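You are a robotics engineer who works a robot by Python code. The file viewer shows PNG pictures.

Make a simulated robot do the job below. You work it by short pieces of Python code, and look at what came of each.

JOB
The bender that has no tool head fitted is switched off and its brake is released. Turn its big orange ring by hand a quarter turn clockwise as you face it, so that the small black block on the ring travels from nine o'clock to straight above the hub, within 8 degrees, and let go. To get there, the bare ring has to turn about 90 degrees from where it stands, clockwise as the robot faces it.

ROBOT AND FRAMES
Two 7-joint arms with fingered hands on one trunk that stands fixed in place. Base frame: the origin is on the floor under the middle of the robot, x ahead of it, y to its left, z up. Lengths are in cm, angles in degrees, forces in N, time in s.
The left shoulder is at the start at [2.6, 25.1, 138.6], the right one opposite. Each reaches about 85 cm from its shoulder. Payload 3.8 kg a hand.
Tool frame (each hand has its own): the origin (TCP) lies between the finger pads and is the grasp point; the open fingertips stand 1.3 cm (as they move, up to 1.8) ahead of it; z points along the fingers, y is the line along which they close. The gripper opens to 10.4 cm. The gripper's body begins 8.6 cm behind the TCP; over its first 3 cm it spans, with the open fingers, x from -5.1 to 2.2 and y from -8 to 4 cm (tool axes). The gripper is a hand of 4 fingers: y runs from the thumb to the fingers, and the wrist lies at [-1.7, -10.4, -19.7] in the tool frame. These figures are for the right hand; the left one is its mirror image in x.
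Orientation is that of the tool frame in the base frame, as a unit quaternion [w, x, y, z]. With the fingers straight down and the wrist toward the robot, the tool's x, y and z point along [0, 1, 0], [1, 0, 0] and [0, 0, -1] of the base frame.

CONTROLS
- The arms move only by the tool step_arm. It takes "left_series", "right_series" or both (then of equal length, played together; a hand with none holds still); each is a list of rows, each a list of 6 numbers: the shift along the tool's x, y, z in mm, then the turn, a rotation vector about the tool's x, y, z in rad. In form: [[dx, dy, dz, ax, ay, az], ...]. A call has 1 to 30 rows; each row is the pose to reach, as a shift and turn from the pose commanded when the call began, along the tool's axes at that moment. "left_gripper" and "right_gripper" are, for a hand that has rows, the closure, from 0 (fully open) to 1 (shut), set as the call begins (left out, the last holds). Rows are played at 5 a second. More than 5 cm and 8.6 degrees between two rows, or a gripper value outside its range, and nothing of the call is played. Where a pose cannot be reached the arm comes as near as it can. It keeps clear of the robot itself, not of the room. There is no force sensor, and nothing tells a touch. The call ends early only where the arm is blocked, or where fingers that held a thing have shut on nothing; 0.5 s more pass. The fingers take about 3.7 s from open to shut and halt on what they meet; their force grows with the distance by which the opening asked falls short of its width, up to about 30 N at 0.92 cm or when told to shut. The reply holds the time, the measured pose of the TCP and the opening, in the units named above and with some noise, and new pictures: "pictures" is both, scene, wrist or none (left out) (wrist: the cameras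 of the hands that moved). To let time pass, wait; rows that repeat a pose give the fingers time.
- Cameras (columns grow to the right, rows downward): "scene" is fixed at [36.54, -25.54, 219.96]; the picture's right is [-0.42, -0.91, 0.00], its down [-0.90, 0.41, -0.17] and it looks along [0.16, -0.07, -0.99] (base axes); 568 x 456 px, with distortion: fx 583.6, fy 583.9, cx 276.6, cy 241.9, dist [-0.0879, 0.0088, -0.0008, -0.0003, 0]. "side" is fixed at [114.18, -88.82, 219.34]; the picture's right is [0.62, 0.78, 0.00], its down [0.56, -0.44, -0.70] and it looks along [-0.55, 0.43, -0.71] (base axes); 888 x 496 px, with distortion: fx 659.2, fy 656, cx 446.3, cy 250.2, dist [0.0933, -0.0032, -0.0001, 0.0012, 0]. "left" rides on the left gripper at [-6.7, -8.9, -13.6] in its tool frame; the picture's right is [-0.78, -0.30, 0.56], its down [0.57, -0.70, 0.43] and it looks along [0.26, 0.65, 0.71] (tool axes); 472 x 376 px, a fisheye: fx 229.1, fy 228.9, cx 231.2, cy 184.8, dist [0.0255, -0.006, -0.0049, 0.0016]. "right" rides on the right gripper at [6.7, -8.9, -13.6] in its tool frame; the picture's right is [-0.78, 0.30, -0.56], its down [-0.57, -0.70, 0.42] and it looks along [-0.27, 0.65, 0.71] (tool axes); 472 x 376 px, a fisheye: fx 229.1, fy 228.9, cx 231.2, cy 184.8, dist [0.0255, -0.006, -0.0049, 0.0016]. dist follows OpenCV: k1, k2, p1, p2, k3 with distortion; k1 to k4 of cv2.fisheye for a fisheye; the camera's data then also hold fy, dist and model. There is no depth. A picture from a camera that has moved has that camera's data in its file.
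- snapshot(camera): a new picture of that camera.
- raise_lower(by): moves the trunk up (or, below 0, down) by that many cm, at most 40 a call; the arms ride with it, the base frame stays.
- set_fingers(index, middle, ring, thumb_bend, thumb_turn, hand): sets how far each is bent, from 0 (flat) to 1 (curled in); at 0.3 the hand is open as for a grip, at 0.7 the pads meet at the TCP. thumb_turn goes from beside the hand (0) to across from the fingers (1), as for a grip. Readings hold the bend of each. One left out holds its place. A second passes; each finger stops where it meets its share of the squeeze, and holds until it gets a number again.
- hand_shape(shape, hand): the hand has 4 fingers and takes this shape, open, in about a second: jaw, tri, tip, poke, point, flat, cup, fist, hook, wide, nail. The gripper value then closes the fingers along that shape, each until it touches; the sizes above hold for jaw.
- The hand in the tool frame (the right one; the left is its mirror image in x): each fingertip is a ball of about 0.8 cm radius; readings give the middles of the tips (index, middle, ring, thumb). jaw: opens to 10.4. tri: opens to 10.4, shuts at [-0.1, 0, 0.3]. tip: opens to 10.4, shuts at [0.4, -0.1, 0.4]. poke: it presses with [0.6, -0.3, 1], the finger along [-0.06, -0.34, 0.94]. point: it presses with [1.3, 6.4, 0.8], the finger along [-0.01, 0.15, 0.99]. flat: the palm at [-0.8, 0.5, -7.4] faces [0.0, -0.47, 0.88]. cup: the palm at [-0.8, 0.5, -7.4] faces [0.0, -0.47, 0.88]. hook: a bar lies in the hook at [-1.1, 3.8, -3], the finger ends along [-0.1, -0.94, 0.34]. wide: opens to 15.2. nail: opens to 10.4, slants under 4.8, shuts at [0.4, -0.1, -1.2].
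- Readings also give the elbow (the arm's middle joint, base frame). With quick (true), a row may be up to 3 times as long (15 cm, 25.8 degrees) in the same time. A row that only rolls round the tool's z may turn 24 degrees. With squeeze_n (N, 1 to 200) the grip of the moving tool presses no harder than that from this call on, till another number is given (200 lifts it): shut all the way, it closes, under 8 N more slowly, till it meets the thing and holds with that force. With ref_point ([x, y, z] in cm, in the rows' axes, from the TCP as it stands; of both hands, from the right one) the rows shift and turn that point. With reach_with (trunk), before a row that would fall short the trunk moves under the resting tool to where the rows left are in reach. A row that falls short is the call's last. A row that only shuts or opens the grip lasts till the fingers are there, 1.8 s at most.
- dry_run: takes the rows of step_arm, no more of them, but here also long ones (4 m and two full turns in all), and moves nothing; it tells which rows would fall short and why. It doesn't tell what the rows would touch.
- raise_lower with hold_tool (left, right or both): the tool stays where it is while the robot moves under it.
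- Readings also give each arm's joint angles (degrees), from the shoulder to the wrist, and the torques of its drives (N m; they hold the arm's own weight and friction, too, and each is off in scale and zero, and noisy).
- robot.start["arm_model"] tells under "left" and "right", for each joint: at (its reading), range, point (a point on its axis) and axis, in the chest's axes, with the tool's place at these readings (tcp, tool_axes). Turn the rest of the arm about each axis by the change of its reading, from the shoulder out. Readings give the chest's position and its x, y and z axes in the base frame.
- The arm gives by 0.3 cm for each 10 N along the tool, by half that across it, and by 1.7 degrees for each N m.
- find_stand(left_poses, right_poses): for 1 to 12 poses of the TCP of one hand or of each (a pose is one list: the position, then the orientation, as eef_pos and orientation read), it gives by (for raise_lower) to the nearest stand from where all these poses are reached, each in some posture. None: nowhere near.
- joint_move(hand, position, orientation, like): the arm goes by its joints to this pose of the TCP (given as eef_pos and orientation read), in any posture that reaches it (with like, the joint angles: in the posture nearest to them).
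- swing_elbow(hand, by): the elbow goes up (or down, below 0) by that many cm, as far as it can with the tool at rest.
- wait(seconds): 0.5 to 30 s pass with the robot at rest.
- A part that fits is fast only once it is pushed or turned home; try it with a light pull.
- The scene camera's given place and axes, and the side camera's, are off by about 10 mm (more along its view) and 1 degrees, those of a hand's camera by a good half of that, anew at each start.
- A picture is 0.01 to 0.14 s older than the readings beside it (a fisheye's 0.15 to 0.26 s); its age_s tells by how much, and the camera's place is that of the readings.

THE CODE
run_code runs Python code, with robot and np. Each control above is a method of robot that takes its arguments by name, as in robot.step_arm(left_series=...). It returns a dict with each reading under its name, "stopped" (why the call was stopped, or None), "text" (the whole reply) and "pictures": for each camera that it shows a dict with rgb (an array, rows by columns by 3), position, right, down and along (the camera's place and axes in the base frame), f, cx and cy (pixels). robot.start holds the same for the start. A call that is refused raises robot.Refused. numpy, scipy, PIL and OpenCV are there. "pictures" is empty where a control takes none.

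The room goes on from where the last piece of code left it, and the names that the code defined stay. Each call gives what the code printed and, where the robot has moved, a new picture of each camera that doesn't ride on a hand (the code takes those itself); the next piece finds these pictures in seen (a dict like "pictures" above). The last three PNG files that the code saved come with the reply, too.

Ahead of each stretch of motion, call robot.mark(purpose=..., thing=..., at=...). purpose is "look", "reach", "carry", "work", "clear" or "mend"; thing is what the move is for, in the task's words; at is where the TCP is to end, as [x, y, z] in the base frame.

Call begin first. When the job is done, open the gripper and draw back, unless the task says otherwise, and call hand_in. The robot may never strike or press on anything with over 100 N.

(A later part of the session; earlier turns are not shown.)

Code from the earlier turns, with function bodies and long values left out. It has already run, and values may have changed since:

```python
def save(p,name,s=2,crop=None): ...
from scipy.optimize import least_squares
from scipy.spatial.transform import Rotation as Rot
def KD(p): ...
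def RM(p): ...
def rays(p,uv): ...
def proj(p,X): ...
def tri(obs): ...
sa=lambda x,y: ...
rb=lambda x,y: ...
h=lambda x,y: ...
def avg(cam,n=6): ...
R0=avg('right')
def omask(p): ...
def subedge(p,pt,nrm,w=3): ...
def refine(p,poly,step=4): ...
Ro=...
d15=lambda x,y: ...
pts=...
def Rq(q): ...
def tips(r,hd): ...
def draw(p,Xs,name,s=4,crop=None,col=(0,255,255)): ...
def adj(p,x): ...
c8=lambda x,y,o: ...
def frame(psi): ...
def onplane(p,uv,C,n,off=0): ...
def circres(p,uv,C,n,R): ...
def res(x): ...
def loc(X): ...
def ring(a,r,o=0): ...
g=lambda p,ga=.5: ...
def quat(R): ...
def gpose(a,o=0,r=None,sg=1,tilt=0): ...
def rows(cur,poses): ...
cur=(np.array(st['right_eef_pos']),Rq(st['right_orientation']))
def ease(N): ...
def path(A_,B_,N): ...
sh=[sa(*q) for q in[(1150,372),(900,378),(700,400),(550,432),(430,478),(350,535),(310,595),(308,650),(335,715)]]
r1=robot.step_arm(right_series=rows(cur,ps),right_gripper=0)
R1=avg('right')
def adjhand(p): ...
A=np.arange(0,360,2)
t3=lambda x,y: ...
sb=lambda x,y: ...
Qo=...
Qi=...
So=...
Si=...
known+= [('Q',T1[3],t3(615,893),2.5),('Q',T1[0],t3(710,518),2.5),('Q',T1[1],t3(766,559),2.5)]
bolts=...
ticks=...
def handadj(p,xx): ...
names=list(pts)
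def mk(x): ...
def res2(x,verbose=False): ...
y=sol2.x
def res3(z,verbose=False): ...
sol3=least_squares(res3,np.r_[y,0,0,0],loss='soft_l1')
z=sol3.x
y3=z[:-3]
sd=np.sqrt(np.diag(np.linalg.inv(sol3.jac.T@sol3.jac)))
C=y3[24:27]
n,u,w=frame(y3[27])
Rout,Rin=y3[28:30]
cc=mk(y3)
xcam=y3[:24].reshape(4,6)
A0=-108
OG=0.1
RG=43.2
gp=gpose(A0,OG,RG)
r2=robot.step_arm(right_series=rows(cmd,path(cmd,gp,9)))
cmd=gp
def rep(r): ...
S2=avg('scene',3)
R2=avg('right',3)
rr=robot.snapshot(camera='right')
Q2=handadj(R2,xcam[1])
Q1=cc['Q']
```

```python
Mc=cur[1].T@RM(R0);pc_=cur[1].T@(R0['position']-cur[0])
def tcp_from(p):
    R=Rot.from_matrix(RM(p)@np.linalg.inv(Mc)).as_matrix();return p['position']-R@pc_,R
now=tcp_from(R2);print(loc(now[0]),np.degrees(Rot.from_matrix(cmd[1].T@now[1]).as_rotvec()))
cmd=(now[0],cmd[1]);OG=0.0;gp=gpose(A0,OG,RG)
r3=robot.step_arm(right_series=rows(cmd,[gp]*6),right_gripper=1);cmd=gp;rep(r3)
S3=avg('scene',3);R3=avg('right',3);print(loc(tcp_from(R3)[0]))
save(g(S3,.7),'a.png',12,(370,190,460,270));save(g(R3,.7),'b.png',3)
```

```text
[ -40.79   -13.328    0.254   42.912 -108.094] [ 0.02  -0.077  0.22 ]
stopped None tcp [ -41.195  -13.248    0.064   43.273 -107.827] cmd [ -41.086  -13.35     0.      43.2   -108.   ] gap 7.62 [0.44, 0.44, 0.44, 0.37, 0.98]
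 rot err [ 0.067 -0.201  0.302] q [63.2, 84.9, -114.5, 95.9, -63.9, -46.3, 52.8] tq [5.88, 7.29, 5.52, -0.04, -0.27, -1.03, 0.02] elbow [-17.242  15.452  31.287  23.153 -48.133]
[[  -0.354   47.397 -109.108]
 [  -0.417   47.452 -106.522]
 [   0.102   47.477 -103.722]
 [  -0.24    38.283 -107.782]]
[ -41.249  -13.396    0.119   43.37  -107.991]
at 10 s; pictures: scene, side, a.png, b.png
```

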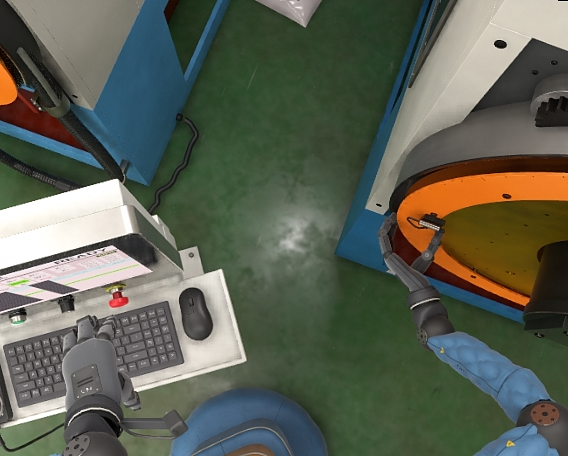

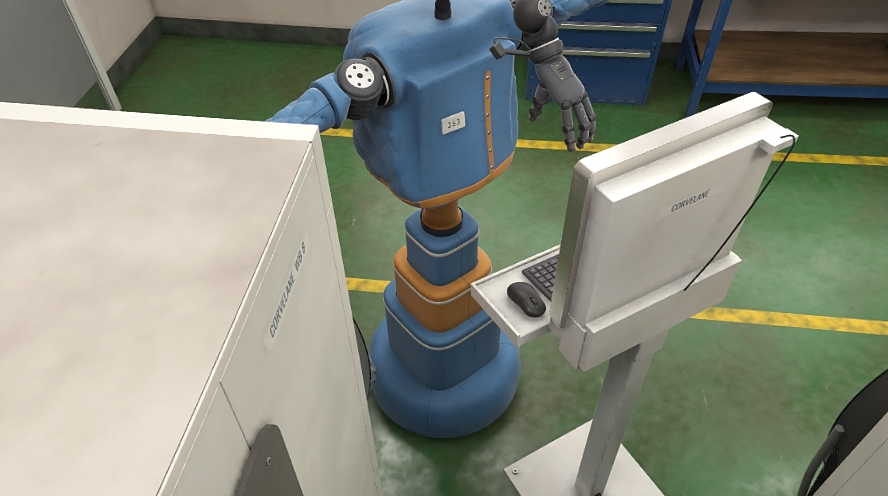

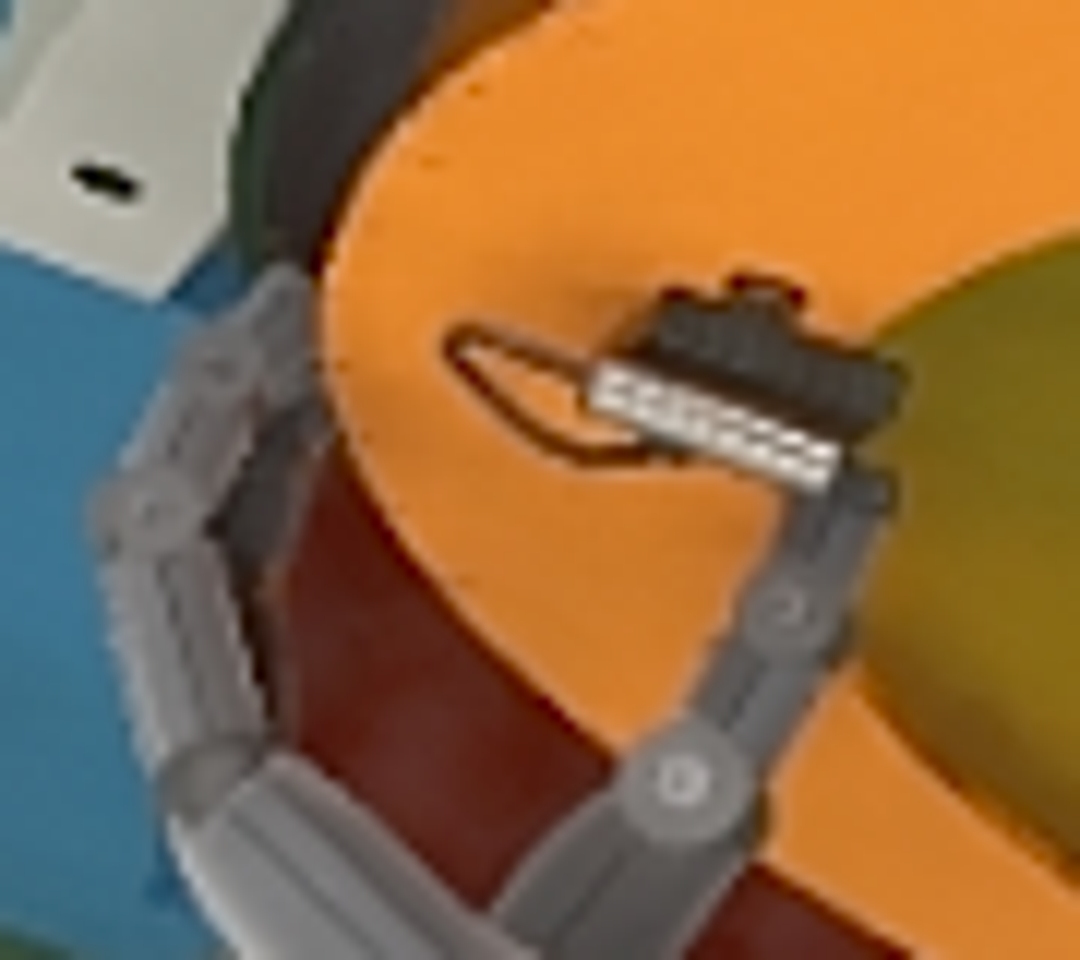

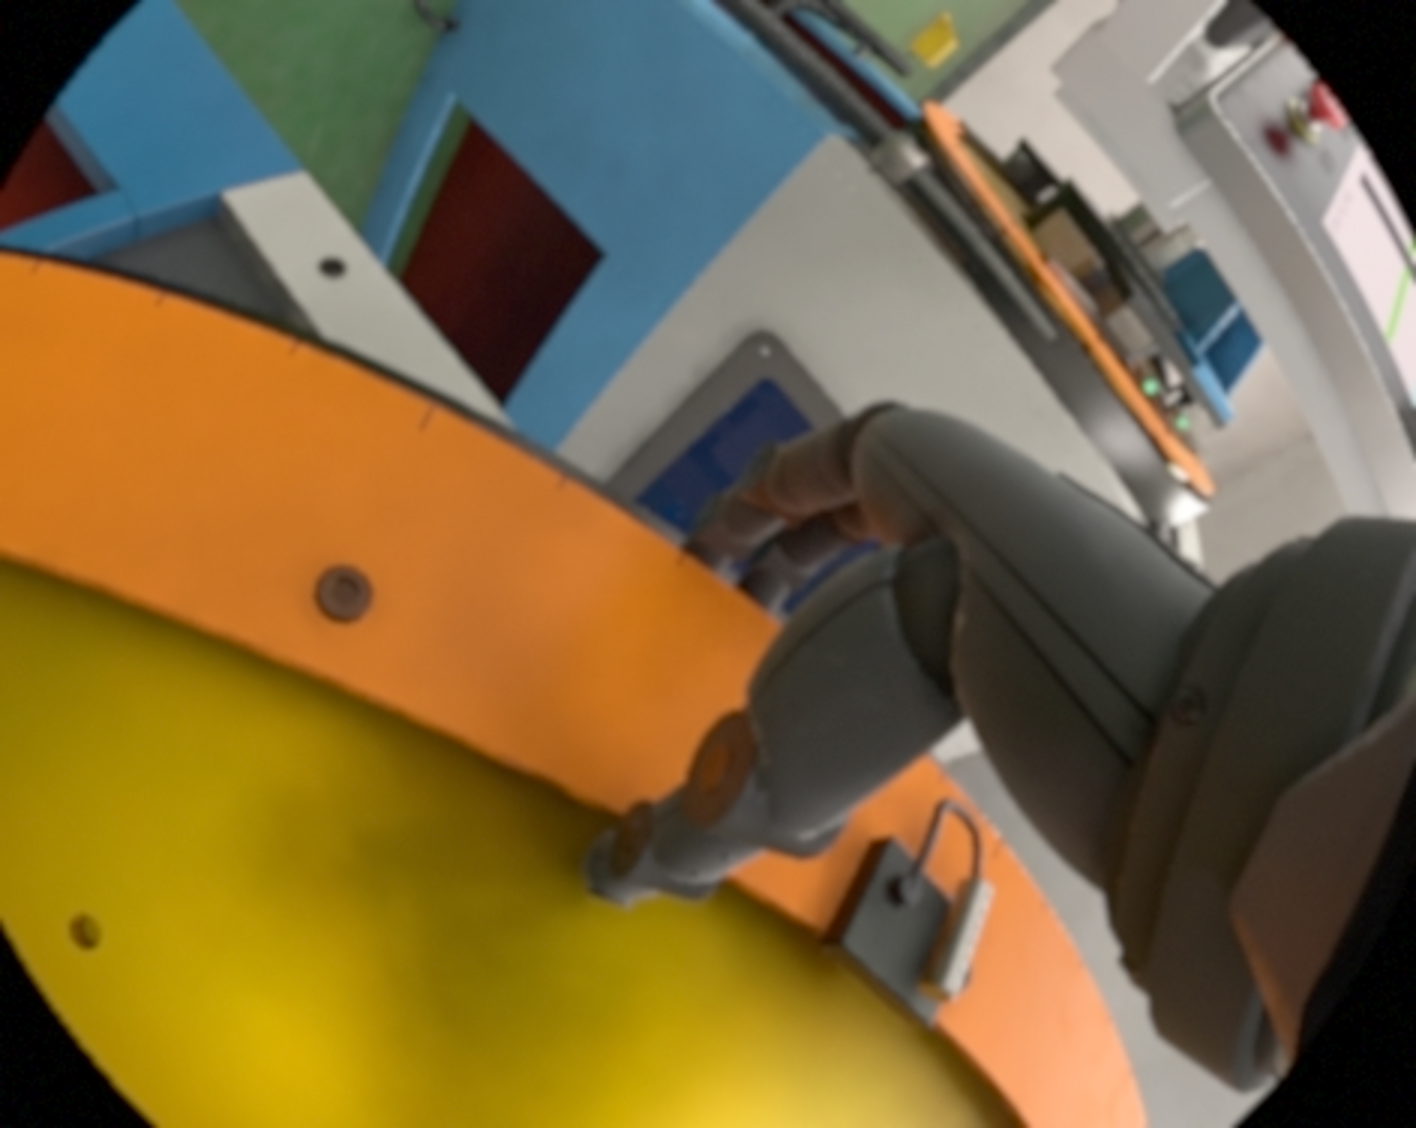

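```python
robot.mark(purpose='work',thing='big orange ring',at=[float(v) for v in gpose(A0+93,OG,RG)[0]])
acur=A0
def turn(a1,N,o=None,r=None):
    global cmd,acur,OG,RG
    o=OG if o is None else o;r=RG if r is None else r
    ps=[gpose(acur+(a1-acur)*s,OG+(o-OG)*s,RG+(r-RG)*s) for s in ease(N)]
    rr=robot.step_arm(right_series=rows(cmd,ps));cmd=ps[-1];acur=a1;OG=o;RG=r;rep(rr);return rr
r4=turn(A0+20,16)
S4=avg('scene',3);R4=avg('right',3);print(loc(tcp_from(R4)[0]))
save(S4,'a.png',5,(328,130,568,380));save(g(R4,.7),'b.png',3)
```

```text
stopped None tcp [-42.928   1.442  -0.464  42.952 -88.076] cmd [-43.174   1.508   0.     43.2   -88.   ] gap 7.25 [0.45, 0.47, 0.44, 0.39, 0.97]
 rot err [ 1.409  0.421 -0.08 ] q [76.1, 98.1, -106.8, 110.8, -58.7, -38.9, 56.6] tq [7.56, 1.95, 9.97, 5.52, -1.94, -1.1, -0.06] elbow [-12.337  18.322  35.319  22.089 -33.954]
[[ -0.967  47.063 -89.383]
 [ -0.934  46.685 -86.742]
 [ -0.76   47.174 -84.043]
 [ -0.667  38.257 -88.513]]
[-42.996   1.104  -0.47   43.01  -88.529]
at 13 s; pictures: scene, side, a.png, b.png
```

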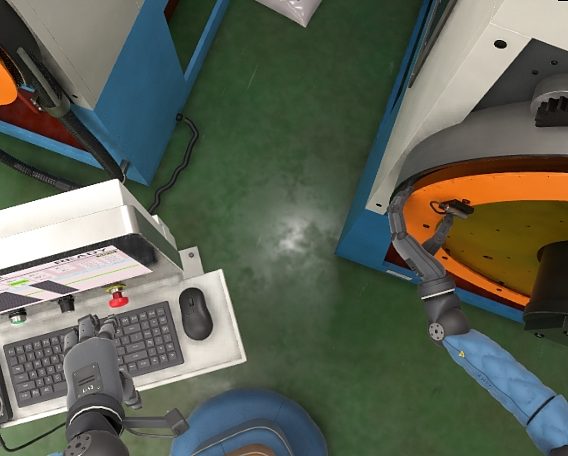

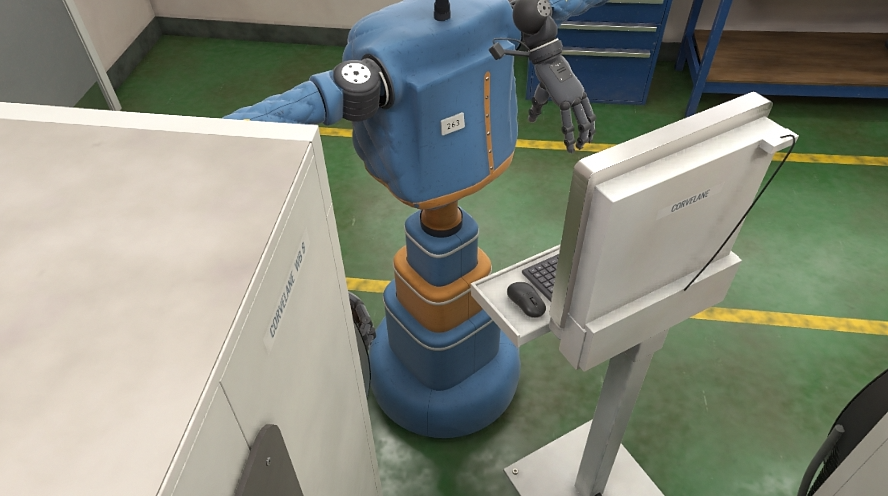

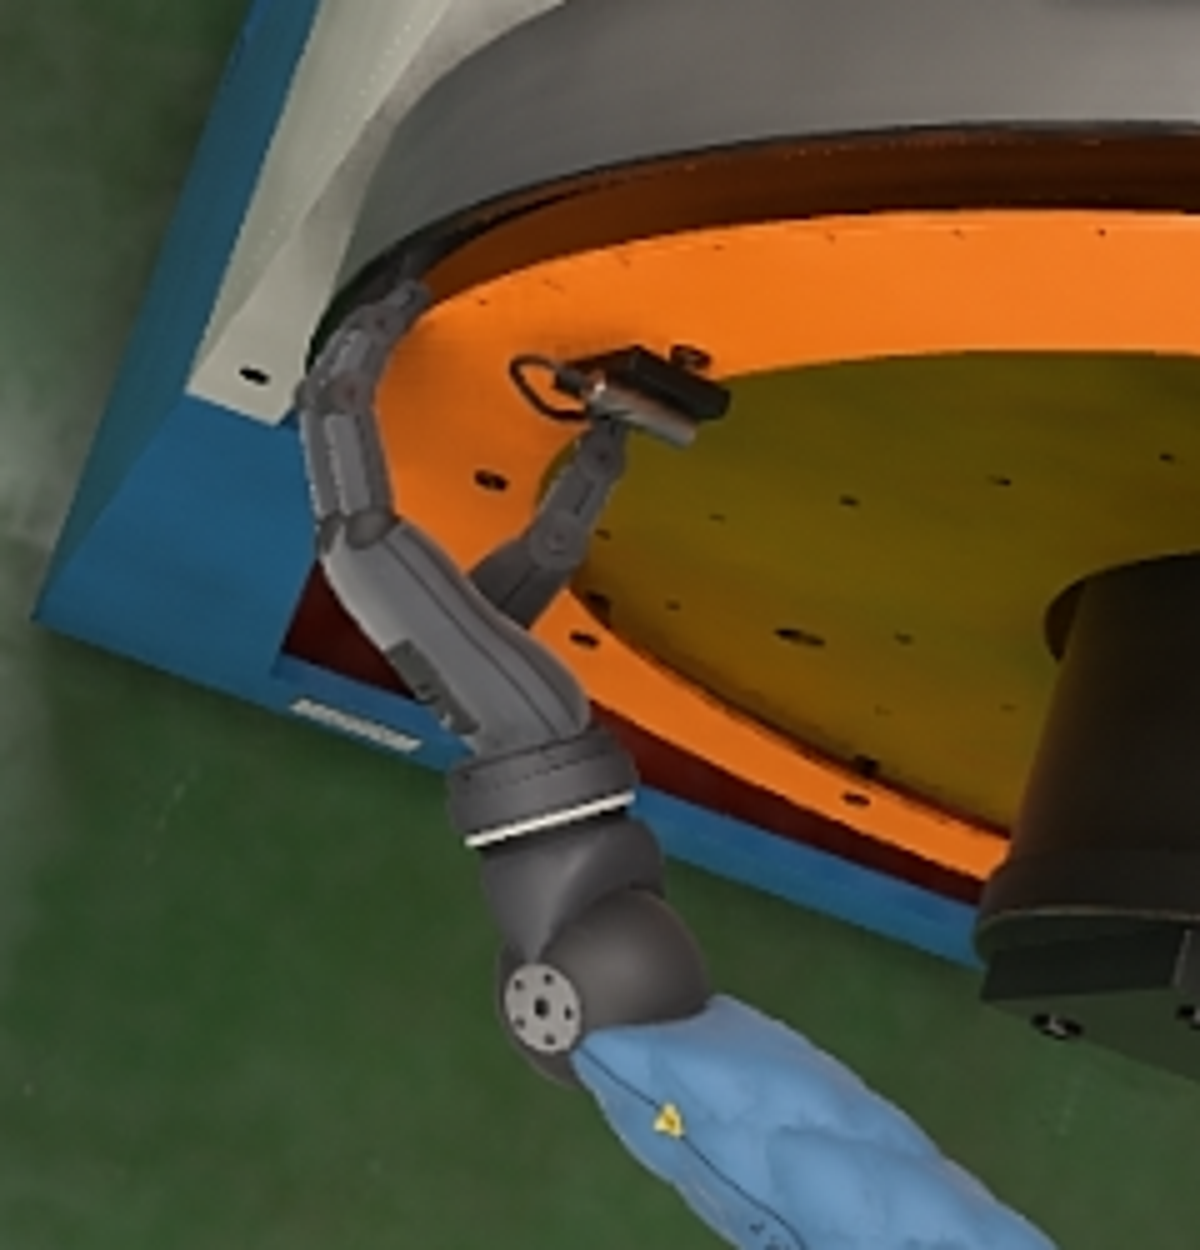

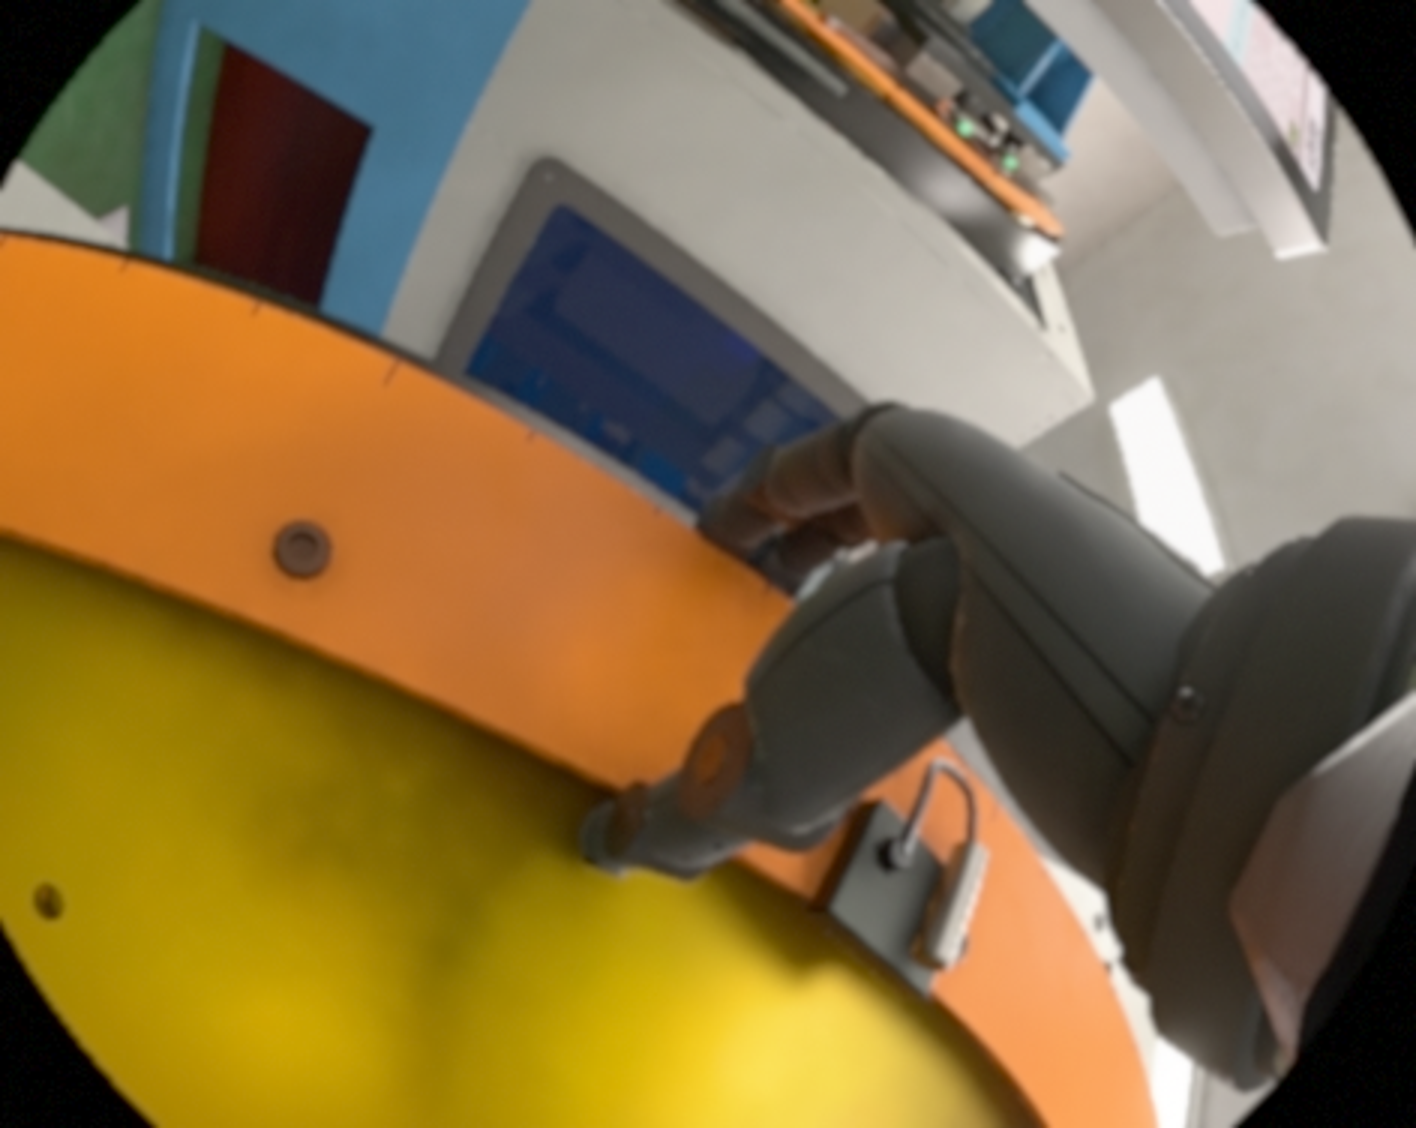

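```python
print(r4['text']);print(r3['chest position'],r3['chest axes'])
Sc=cc['S']
print(loc(onplane(Sc,[sb(689,356),sb(491,480),sb(584,639),sb(856,798)],C,n,-.385)))
Q4=handadj(R4,xcam[1]);Q3=handadj(R3,xcam[1])
print(loc(onplane(Q4,[t3(302,549)],C,n,-.4)),loc(onplane(Q3,[t3(344,593)],C,n,-.4)))
X,e=tri([(Sc,sb(491,480)),(Q4,t3(302,549))]);print(loc(X),e)
draw(Q4,np.r_[ring(A,Rout),ring(A,Rin,.2),tips(r4,'right')],'b.png',3)
ps=[gpose(a,OG,RG) for a in np.linspace(acur,A0+94,15)[1:]]+[gpose(A0+94,12,RG)]
print(robot.dry_run(right_series=rows(cmd,ps))['text'])
```

```text
clock: 12.9
left_eef_pos: [43.08, -4.9, 140.43]
left_orientation: [-0.002, 0.707, 0.707, 0.001]
left_finger_gap: 10.36
left_shape: jaw
left_bend: [0.3, 0.3, 0.3, 0.3, 0.98]
left_fingertips: [[-1.22, 5.95, 0.24], [1.11, 6.03, 0.44], [3.44, 5.94, -0.08], [-0.09, -6.01, 0.1]]
left_joint angles: [128.4, 8.4, -91.2, 95.7, 90.4, -88.8, 87.3]
left_joint torques: [13.23, 4.5, 5.52, -4.13, -0.85, 0.15, 0.0]
left_elbow: [28.18, 26.8, 158.09]
right_eef_pos: [47.57, -61.14, 121.02]
right_orientation: [0.652, 0.291, 0.648, -0.267]
right_finger_gap: 7.25
right_shape: jaw
right_bend: [0.45, 0.47, 0.44, 0.39, 0.97]
right_fingertips: [[1.07, 4.11, 0.41], [-1.09, 3.73, 0.37], [-3.32, 4.11, 0.17], [0.29, -4.69, 0.32]]
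right_joint angles: [76.1, 98.1, -106.8, 110.8, -58.7, -38.9, 56.6]
right_joint torques: [7.56, 1.95, 9.97, 5.52, -1.94, -1.1, -0.06]
right_elbow: [0.64, -57.42, 137.9]
right joints allow a turn about the tool's z of: [360.0, -20.0]
trunk travel left (down, up): [-53.6, 22.0]
chest position: [0.99, -0.48, 138.52]
chest axes: [[0.9998, 0.0001, -0.0186], [0.0, 1.0, 0.004], [0.0186, -0.004, 0.9998]]
[0.84, -0.27, 138.61] [[0.9999, 0.0001, -0.0172], [-0.0001, 1.0, 0.0018], [0.0172, -0.0018, 0.9998]]
[[ -39.146   12.277    0.385   41.026  -72.587]
 [ -40.093   -8.762    0.385   41.04  -102.328]
 [ -30.287  -27.631    0.385   40.997 -132.374]
 [ -12.377  -38.824    0.385   40.749 -162.318]]
[[ -40.145   -8.838    0.4     41.106 -102.416]] [[ -35.529  -20.588    0.4     41.063 -120.091]]
[ -40.114   -8.828    0.384   41.074 -102.411] [0.2, 0.6]
every row is in reach
right fingertips at the last pose, as now bent (base frame): [[17.6, -73.8, 165.4], [16.0, -75.4, 165.6], [14.3, -76.6, 166.5], [15.5, -75.9, 157.0]]
at 13 s; pictures: scene, side, b.png
```

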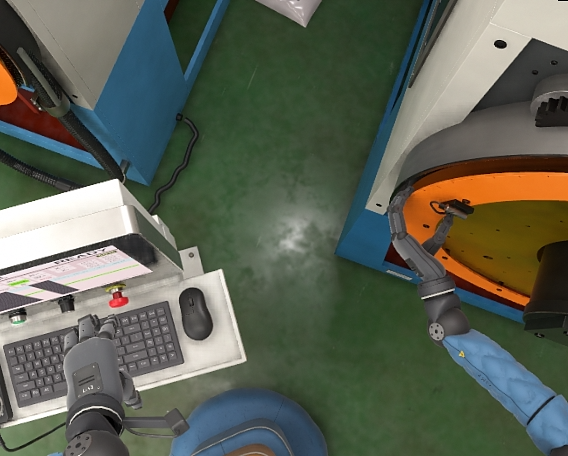

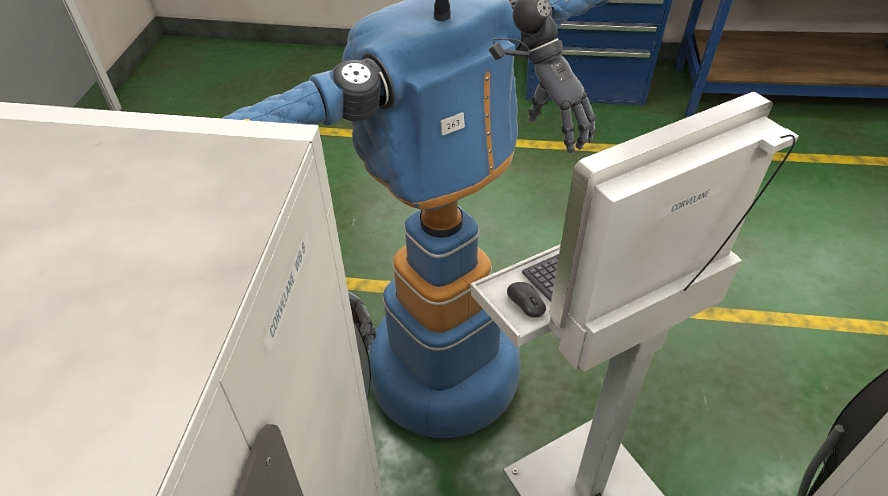

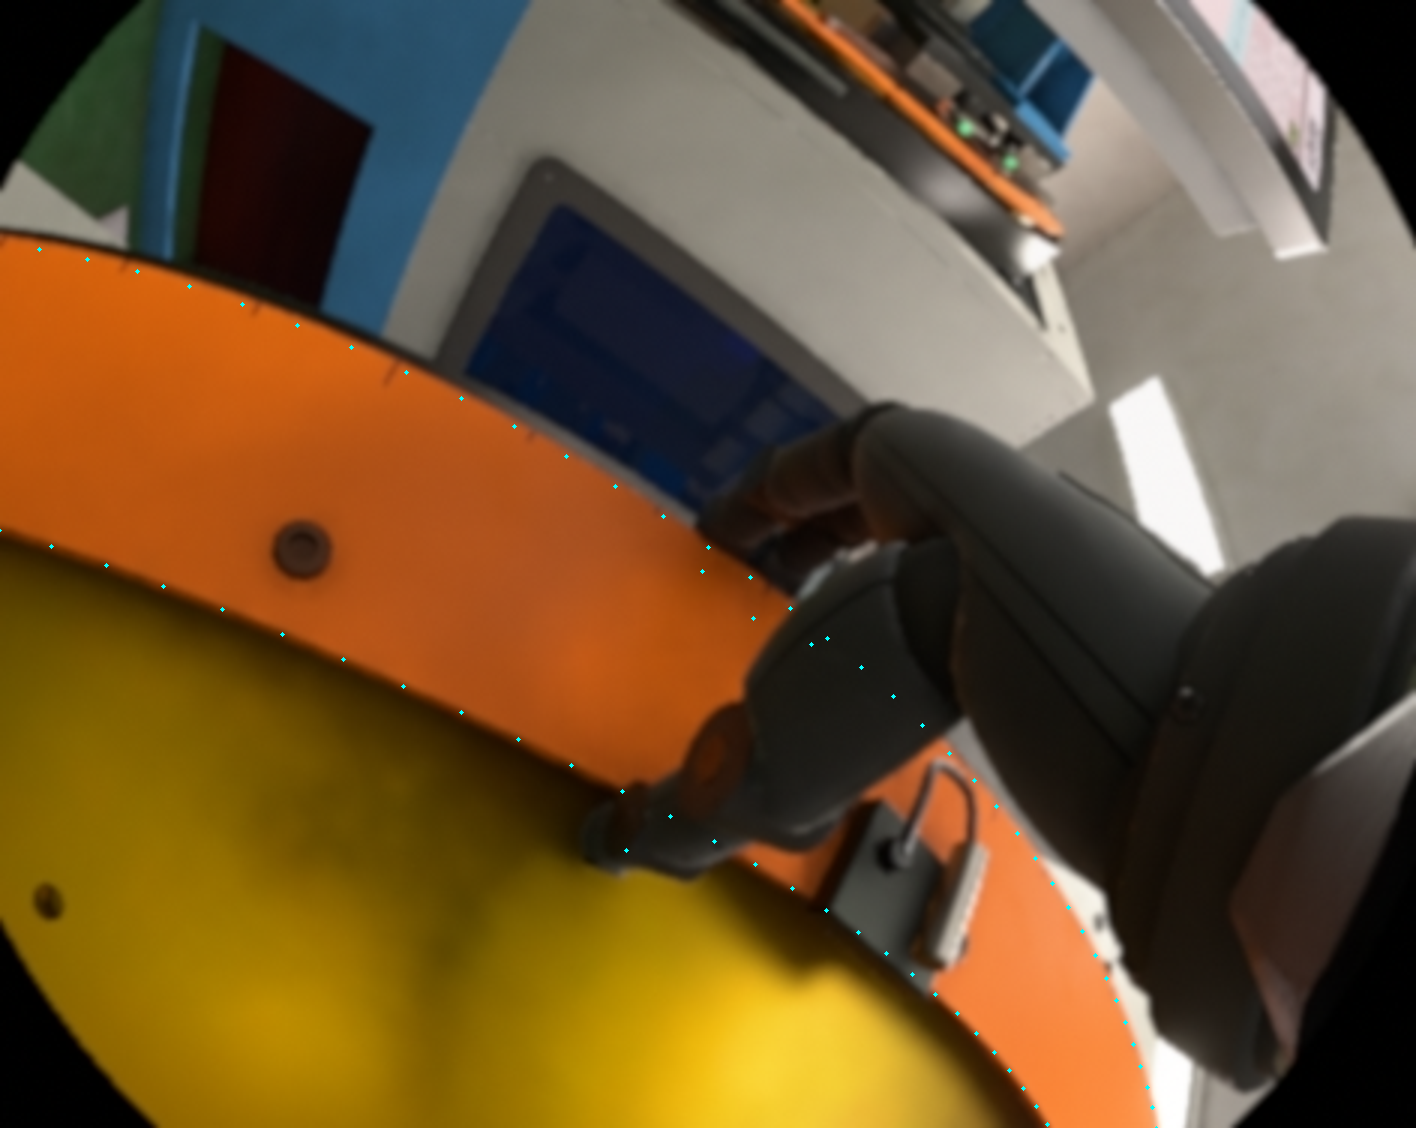

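```python
def trap(N,k=4):
    v=np.minimum(1,np.minimum(np.arange(1,N+1),np.arange(N,0,-1))/(k+1));return np.cumsum(v)/v.sum()
def turn(a1,N,o=None,r=None):
    global cmd,acur,OG,RG
    o=OG if o is None else o;r=RG if r is None else r
    ps=[gpose(acur+(a1-acur)*s,OG+(o-OG)*s,RG+(r-RG)*s) for s in trap(N)]
    rr=robot.step_arm(right_series=rows(cmd,ps));cmd=ps[-1];acur=a1;OG=o;RG=r;rep(rr);return rr
r5=turn(-45,28)
S5=avg('scene',3);R5=avg('right',3);print(loc(tcp_from(R5)[0]))
save(S5,'a.png',5,(328,100,568,350));save(g(R5,.7),'b.png',3)
```

```text
stopped None tcp [-30.95   30.132  -0.434  43.195 -45.767] cmd [-30.547  30.547   0.     43.2   -45.   ] gap 7.22 [0.45, 0.47, 0.44, 0.39, 0.97]
 rot err [ 1.195  0.429 -0.372] q [95.8, 118.1, -82.1, 111.6, -47.8, -16.0, 85.3] tq [3.78, 1.28, 12.86, 0.99, -0.62, -1.8, -0.06] elbow [ -6.748  18.222  44.64   19.432 -20.322]
[[ -0.921  47.315 -47.033]
 [ -0.89   46.922 -44.408]
 [ -0.715  47.396 -41.718]
 [ -0.705  38.563 -46.323]]
[-31.047  30.059  -0.428  43.214 -45.926]
at 19 s; pictures: scene, side, a.png, b.png
```

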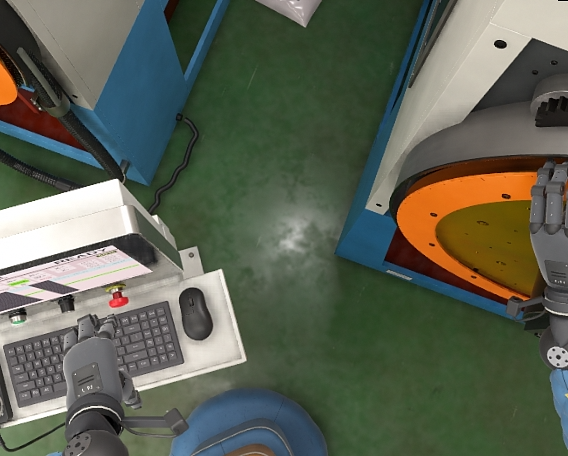

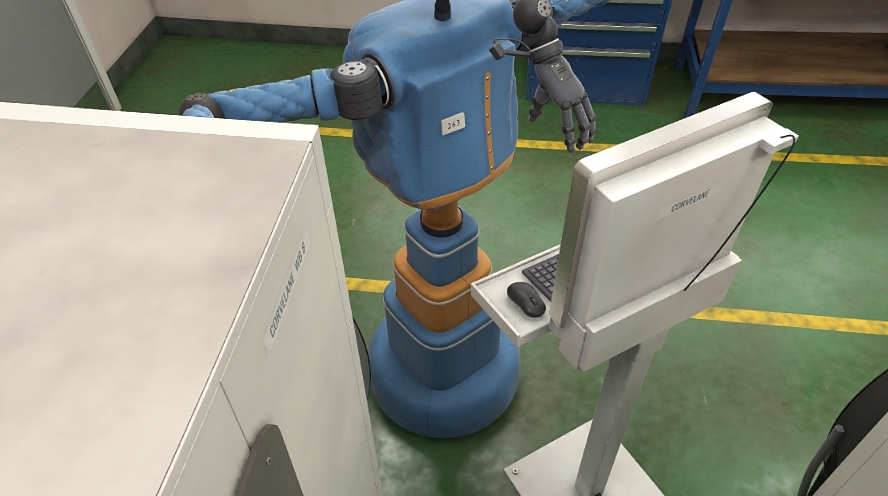

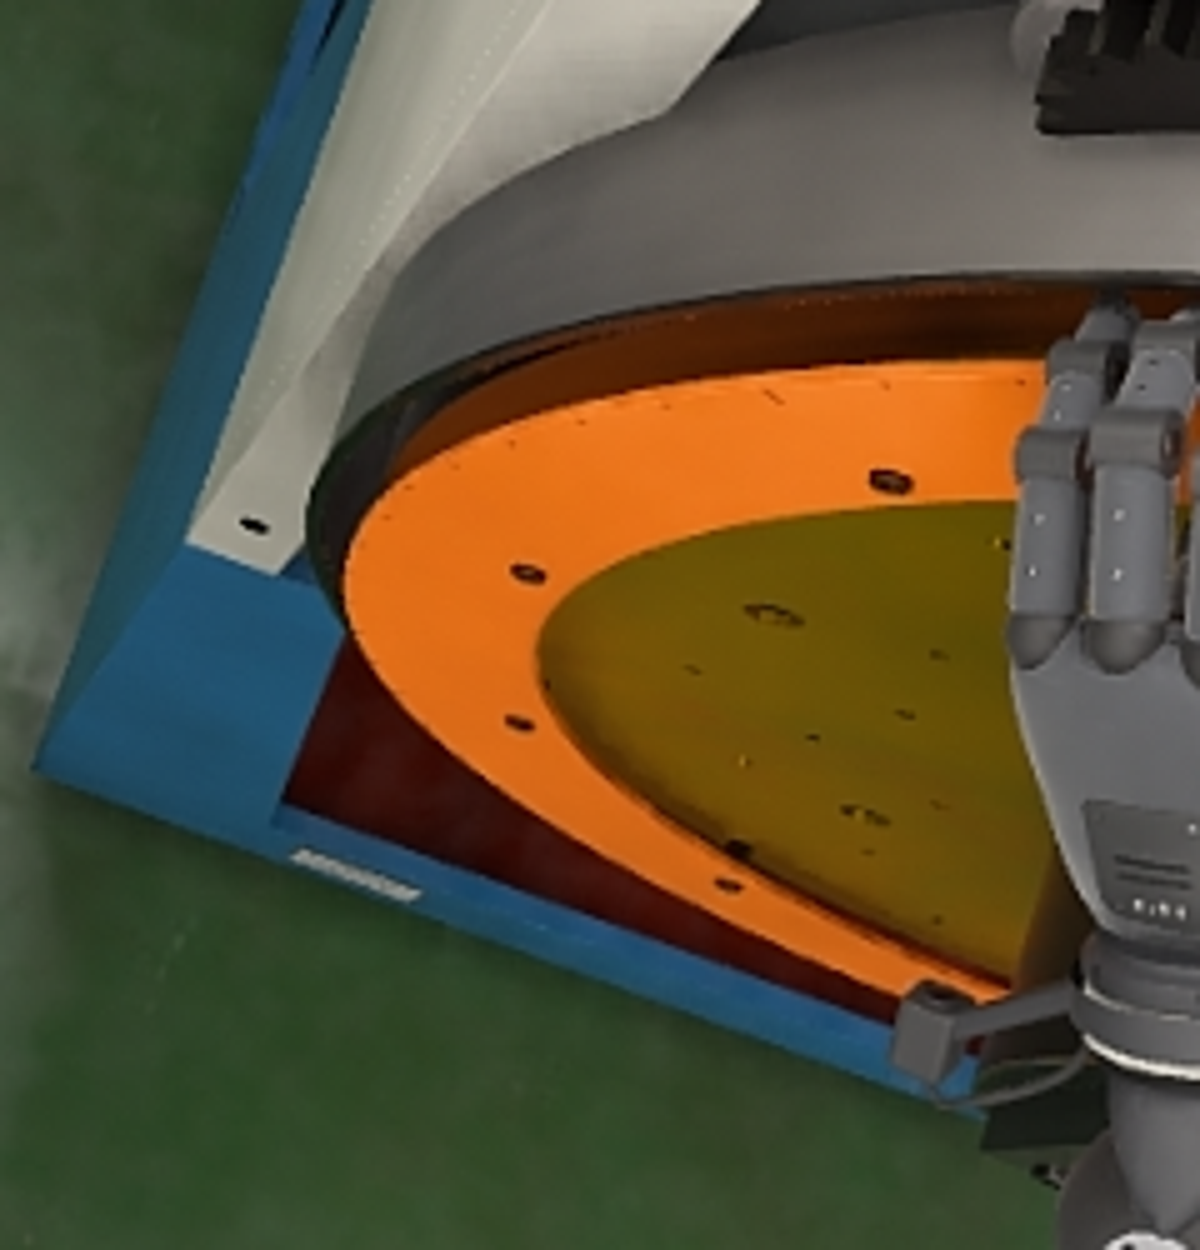

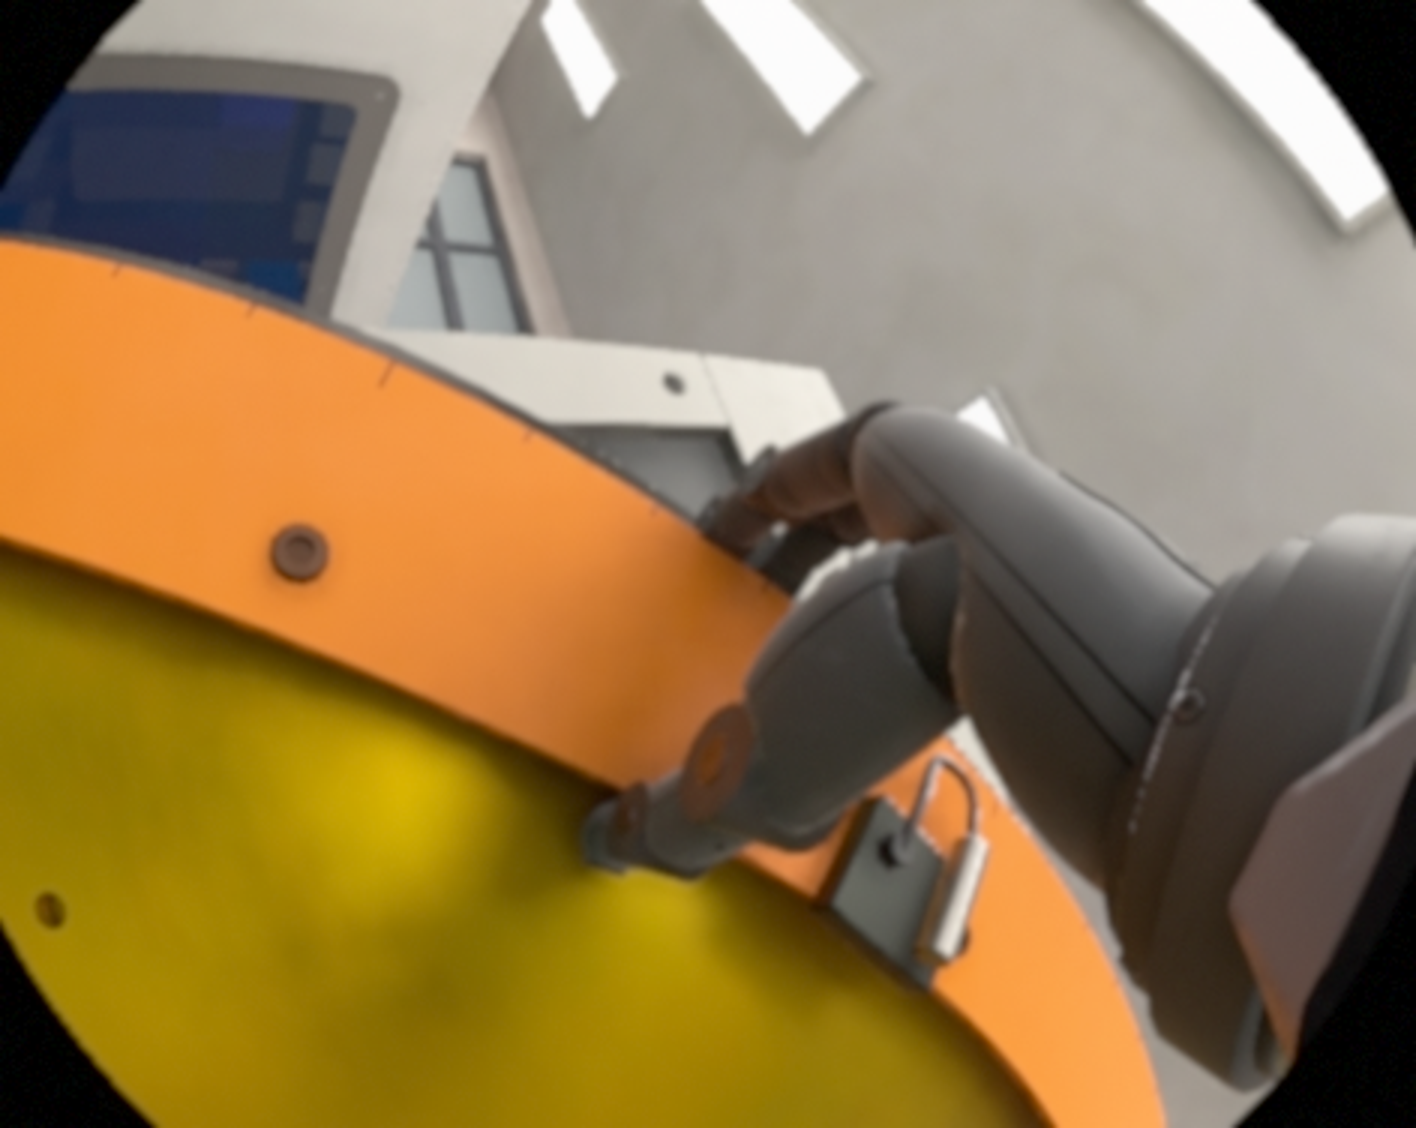

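```python
s5=lambda x,y:np.array([328+(x+.5)/5-.5,100+(y+.5)/5-.5])
print(loc(onplane(Sc,[s5(890,481),s5(527,573),s5(519,723),s5(728,885)],C,n,-.385)))
Q5=handadj(R5,xcam[1]);print(loc(onplane(Q5,[t3(299,552)],C,n,-.4)))
print('block',loc(onplane(Q5,[t3(878,797),t3(830,905),t3(930,990),t3(943,860)],C,n,-1.1)))
print(loc(onplane(Q5,[t3(1100,950),t3(1165,1120)],C,n,0)))
ps=[gpose(a,OG,RG) for a in np.linspace(acur,-12.5,20)[1:]]+[gpose(-12.5,o,RG) for o in (4,8,12,15)]
print(robot.dry_run(right_series=rows(cmd,ps))['text'])
```

```text
[[ -35.561   20.277    0.385   40.936  -60.308]
 [ -41.064   -0.279    0.385   41.065  -90.389]
 [ -35.484  -20.622    0.385   41.042 -120.164]
 [ -20.338  -35.627    0.385   41.023 -150.279]]
[[-35.651  20.75    0.4    41.249 -59.799]]
block [[-26.288  33.863   1.1    42.869 -37.822]
 [-24.386  30.714   1.1    39.218 -38.449]
 [-20.281  33.177   1.1    38.885 -31.438]
 [-23.443  35.685   1.1    42.696 -33.302]]
[[-14.061  45.69   -0.     47.805 -17.105]
 [ -0.761  48.324   0.     48.33   -0.902]]
every row is in reach
right fingertips at the last pose, as now bent (base frame): [[14.6, -72.6, 165.7], [13.0, -74.1, 165.9], [11.4, -75.4, 166.6], [12.7, -74.5, 157.4]]
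at 19 s; pictures: scene, side
```

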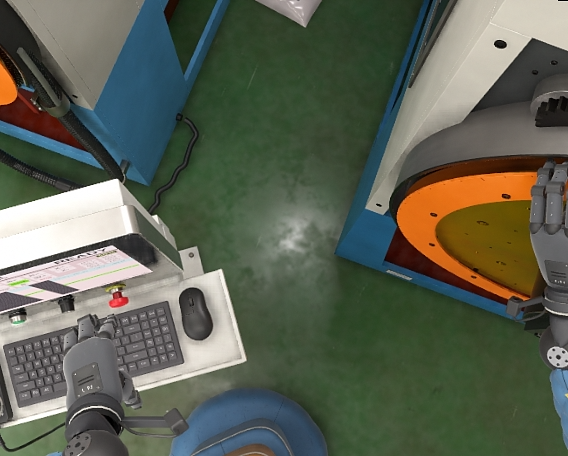

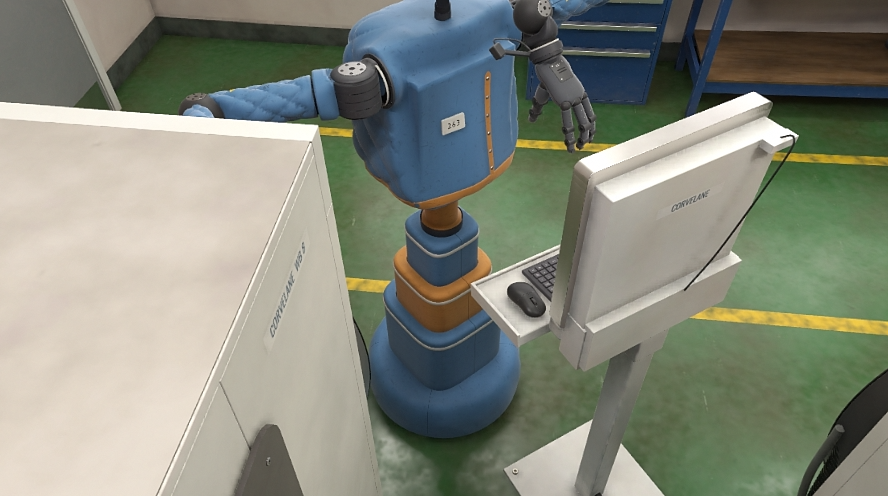

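```python
robot.mark(purpose='work',thing='big orange ring',at=[float(v) for v in gpose(-11.7,OG,43.55)[0]])
r6=turn(-11.7,24,r=43.55)
S6=avg('scene',3);R6=avg('right',3);print(loc(tcp_from(R6)[0]))
save(S6,'a.png',5,(328,100,568,350));save(g(R6,.7),'b.png',3)
```

```text
stopped None tcp [ -9.313  42.432  -0.626  43.442 -12.378] cmd [ -8.831  42.645   0.     43.55  -11.7  ] gap 7.04 [0.46, 0.48, 0.45, 0.39, 0.96]
 rot err [ 1.4    0.273 -0.449] q [108.2, 118.1, -66.9, 83.7, -36.7, 4.3, 99.7] tq [1.83, -1.21, 13.29, 0.96, 0.19, -1.87, -0.14] elbow [ -6.77   16.302  44.704  17.652 -22.551]
[[ -1.096  47.337 -13.633]
 [ -1.132  47.139 -11.05 ]
 [ -0.809  47.513  -8.341]
 [ -0.859  38.708 -12.912]]
[ -9.627  42.313  -0.74   43.394 -12.817]
at 24 s; pictures: scene, side, a.png, b.png
```

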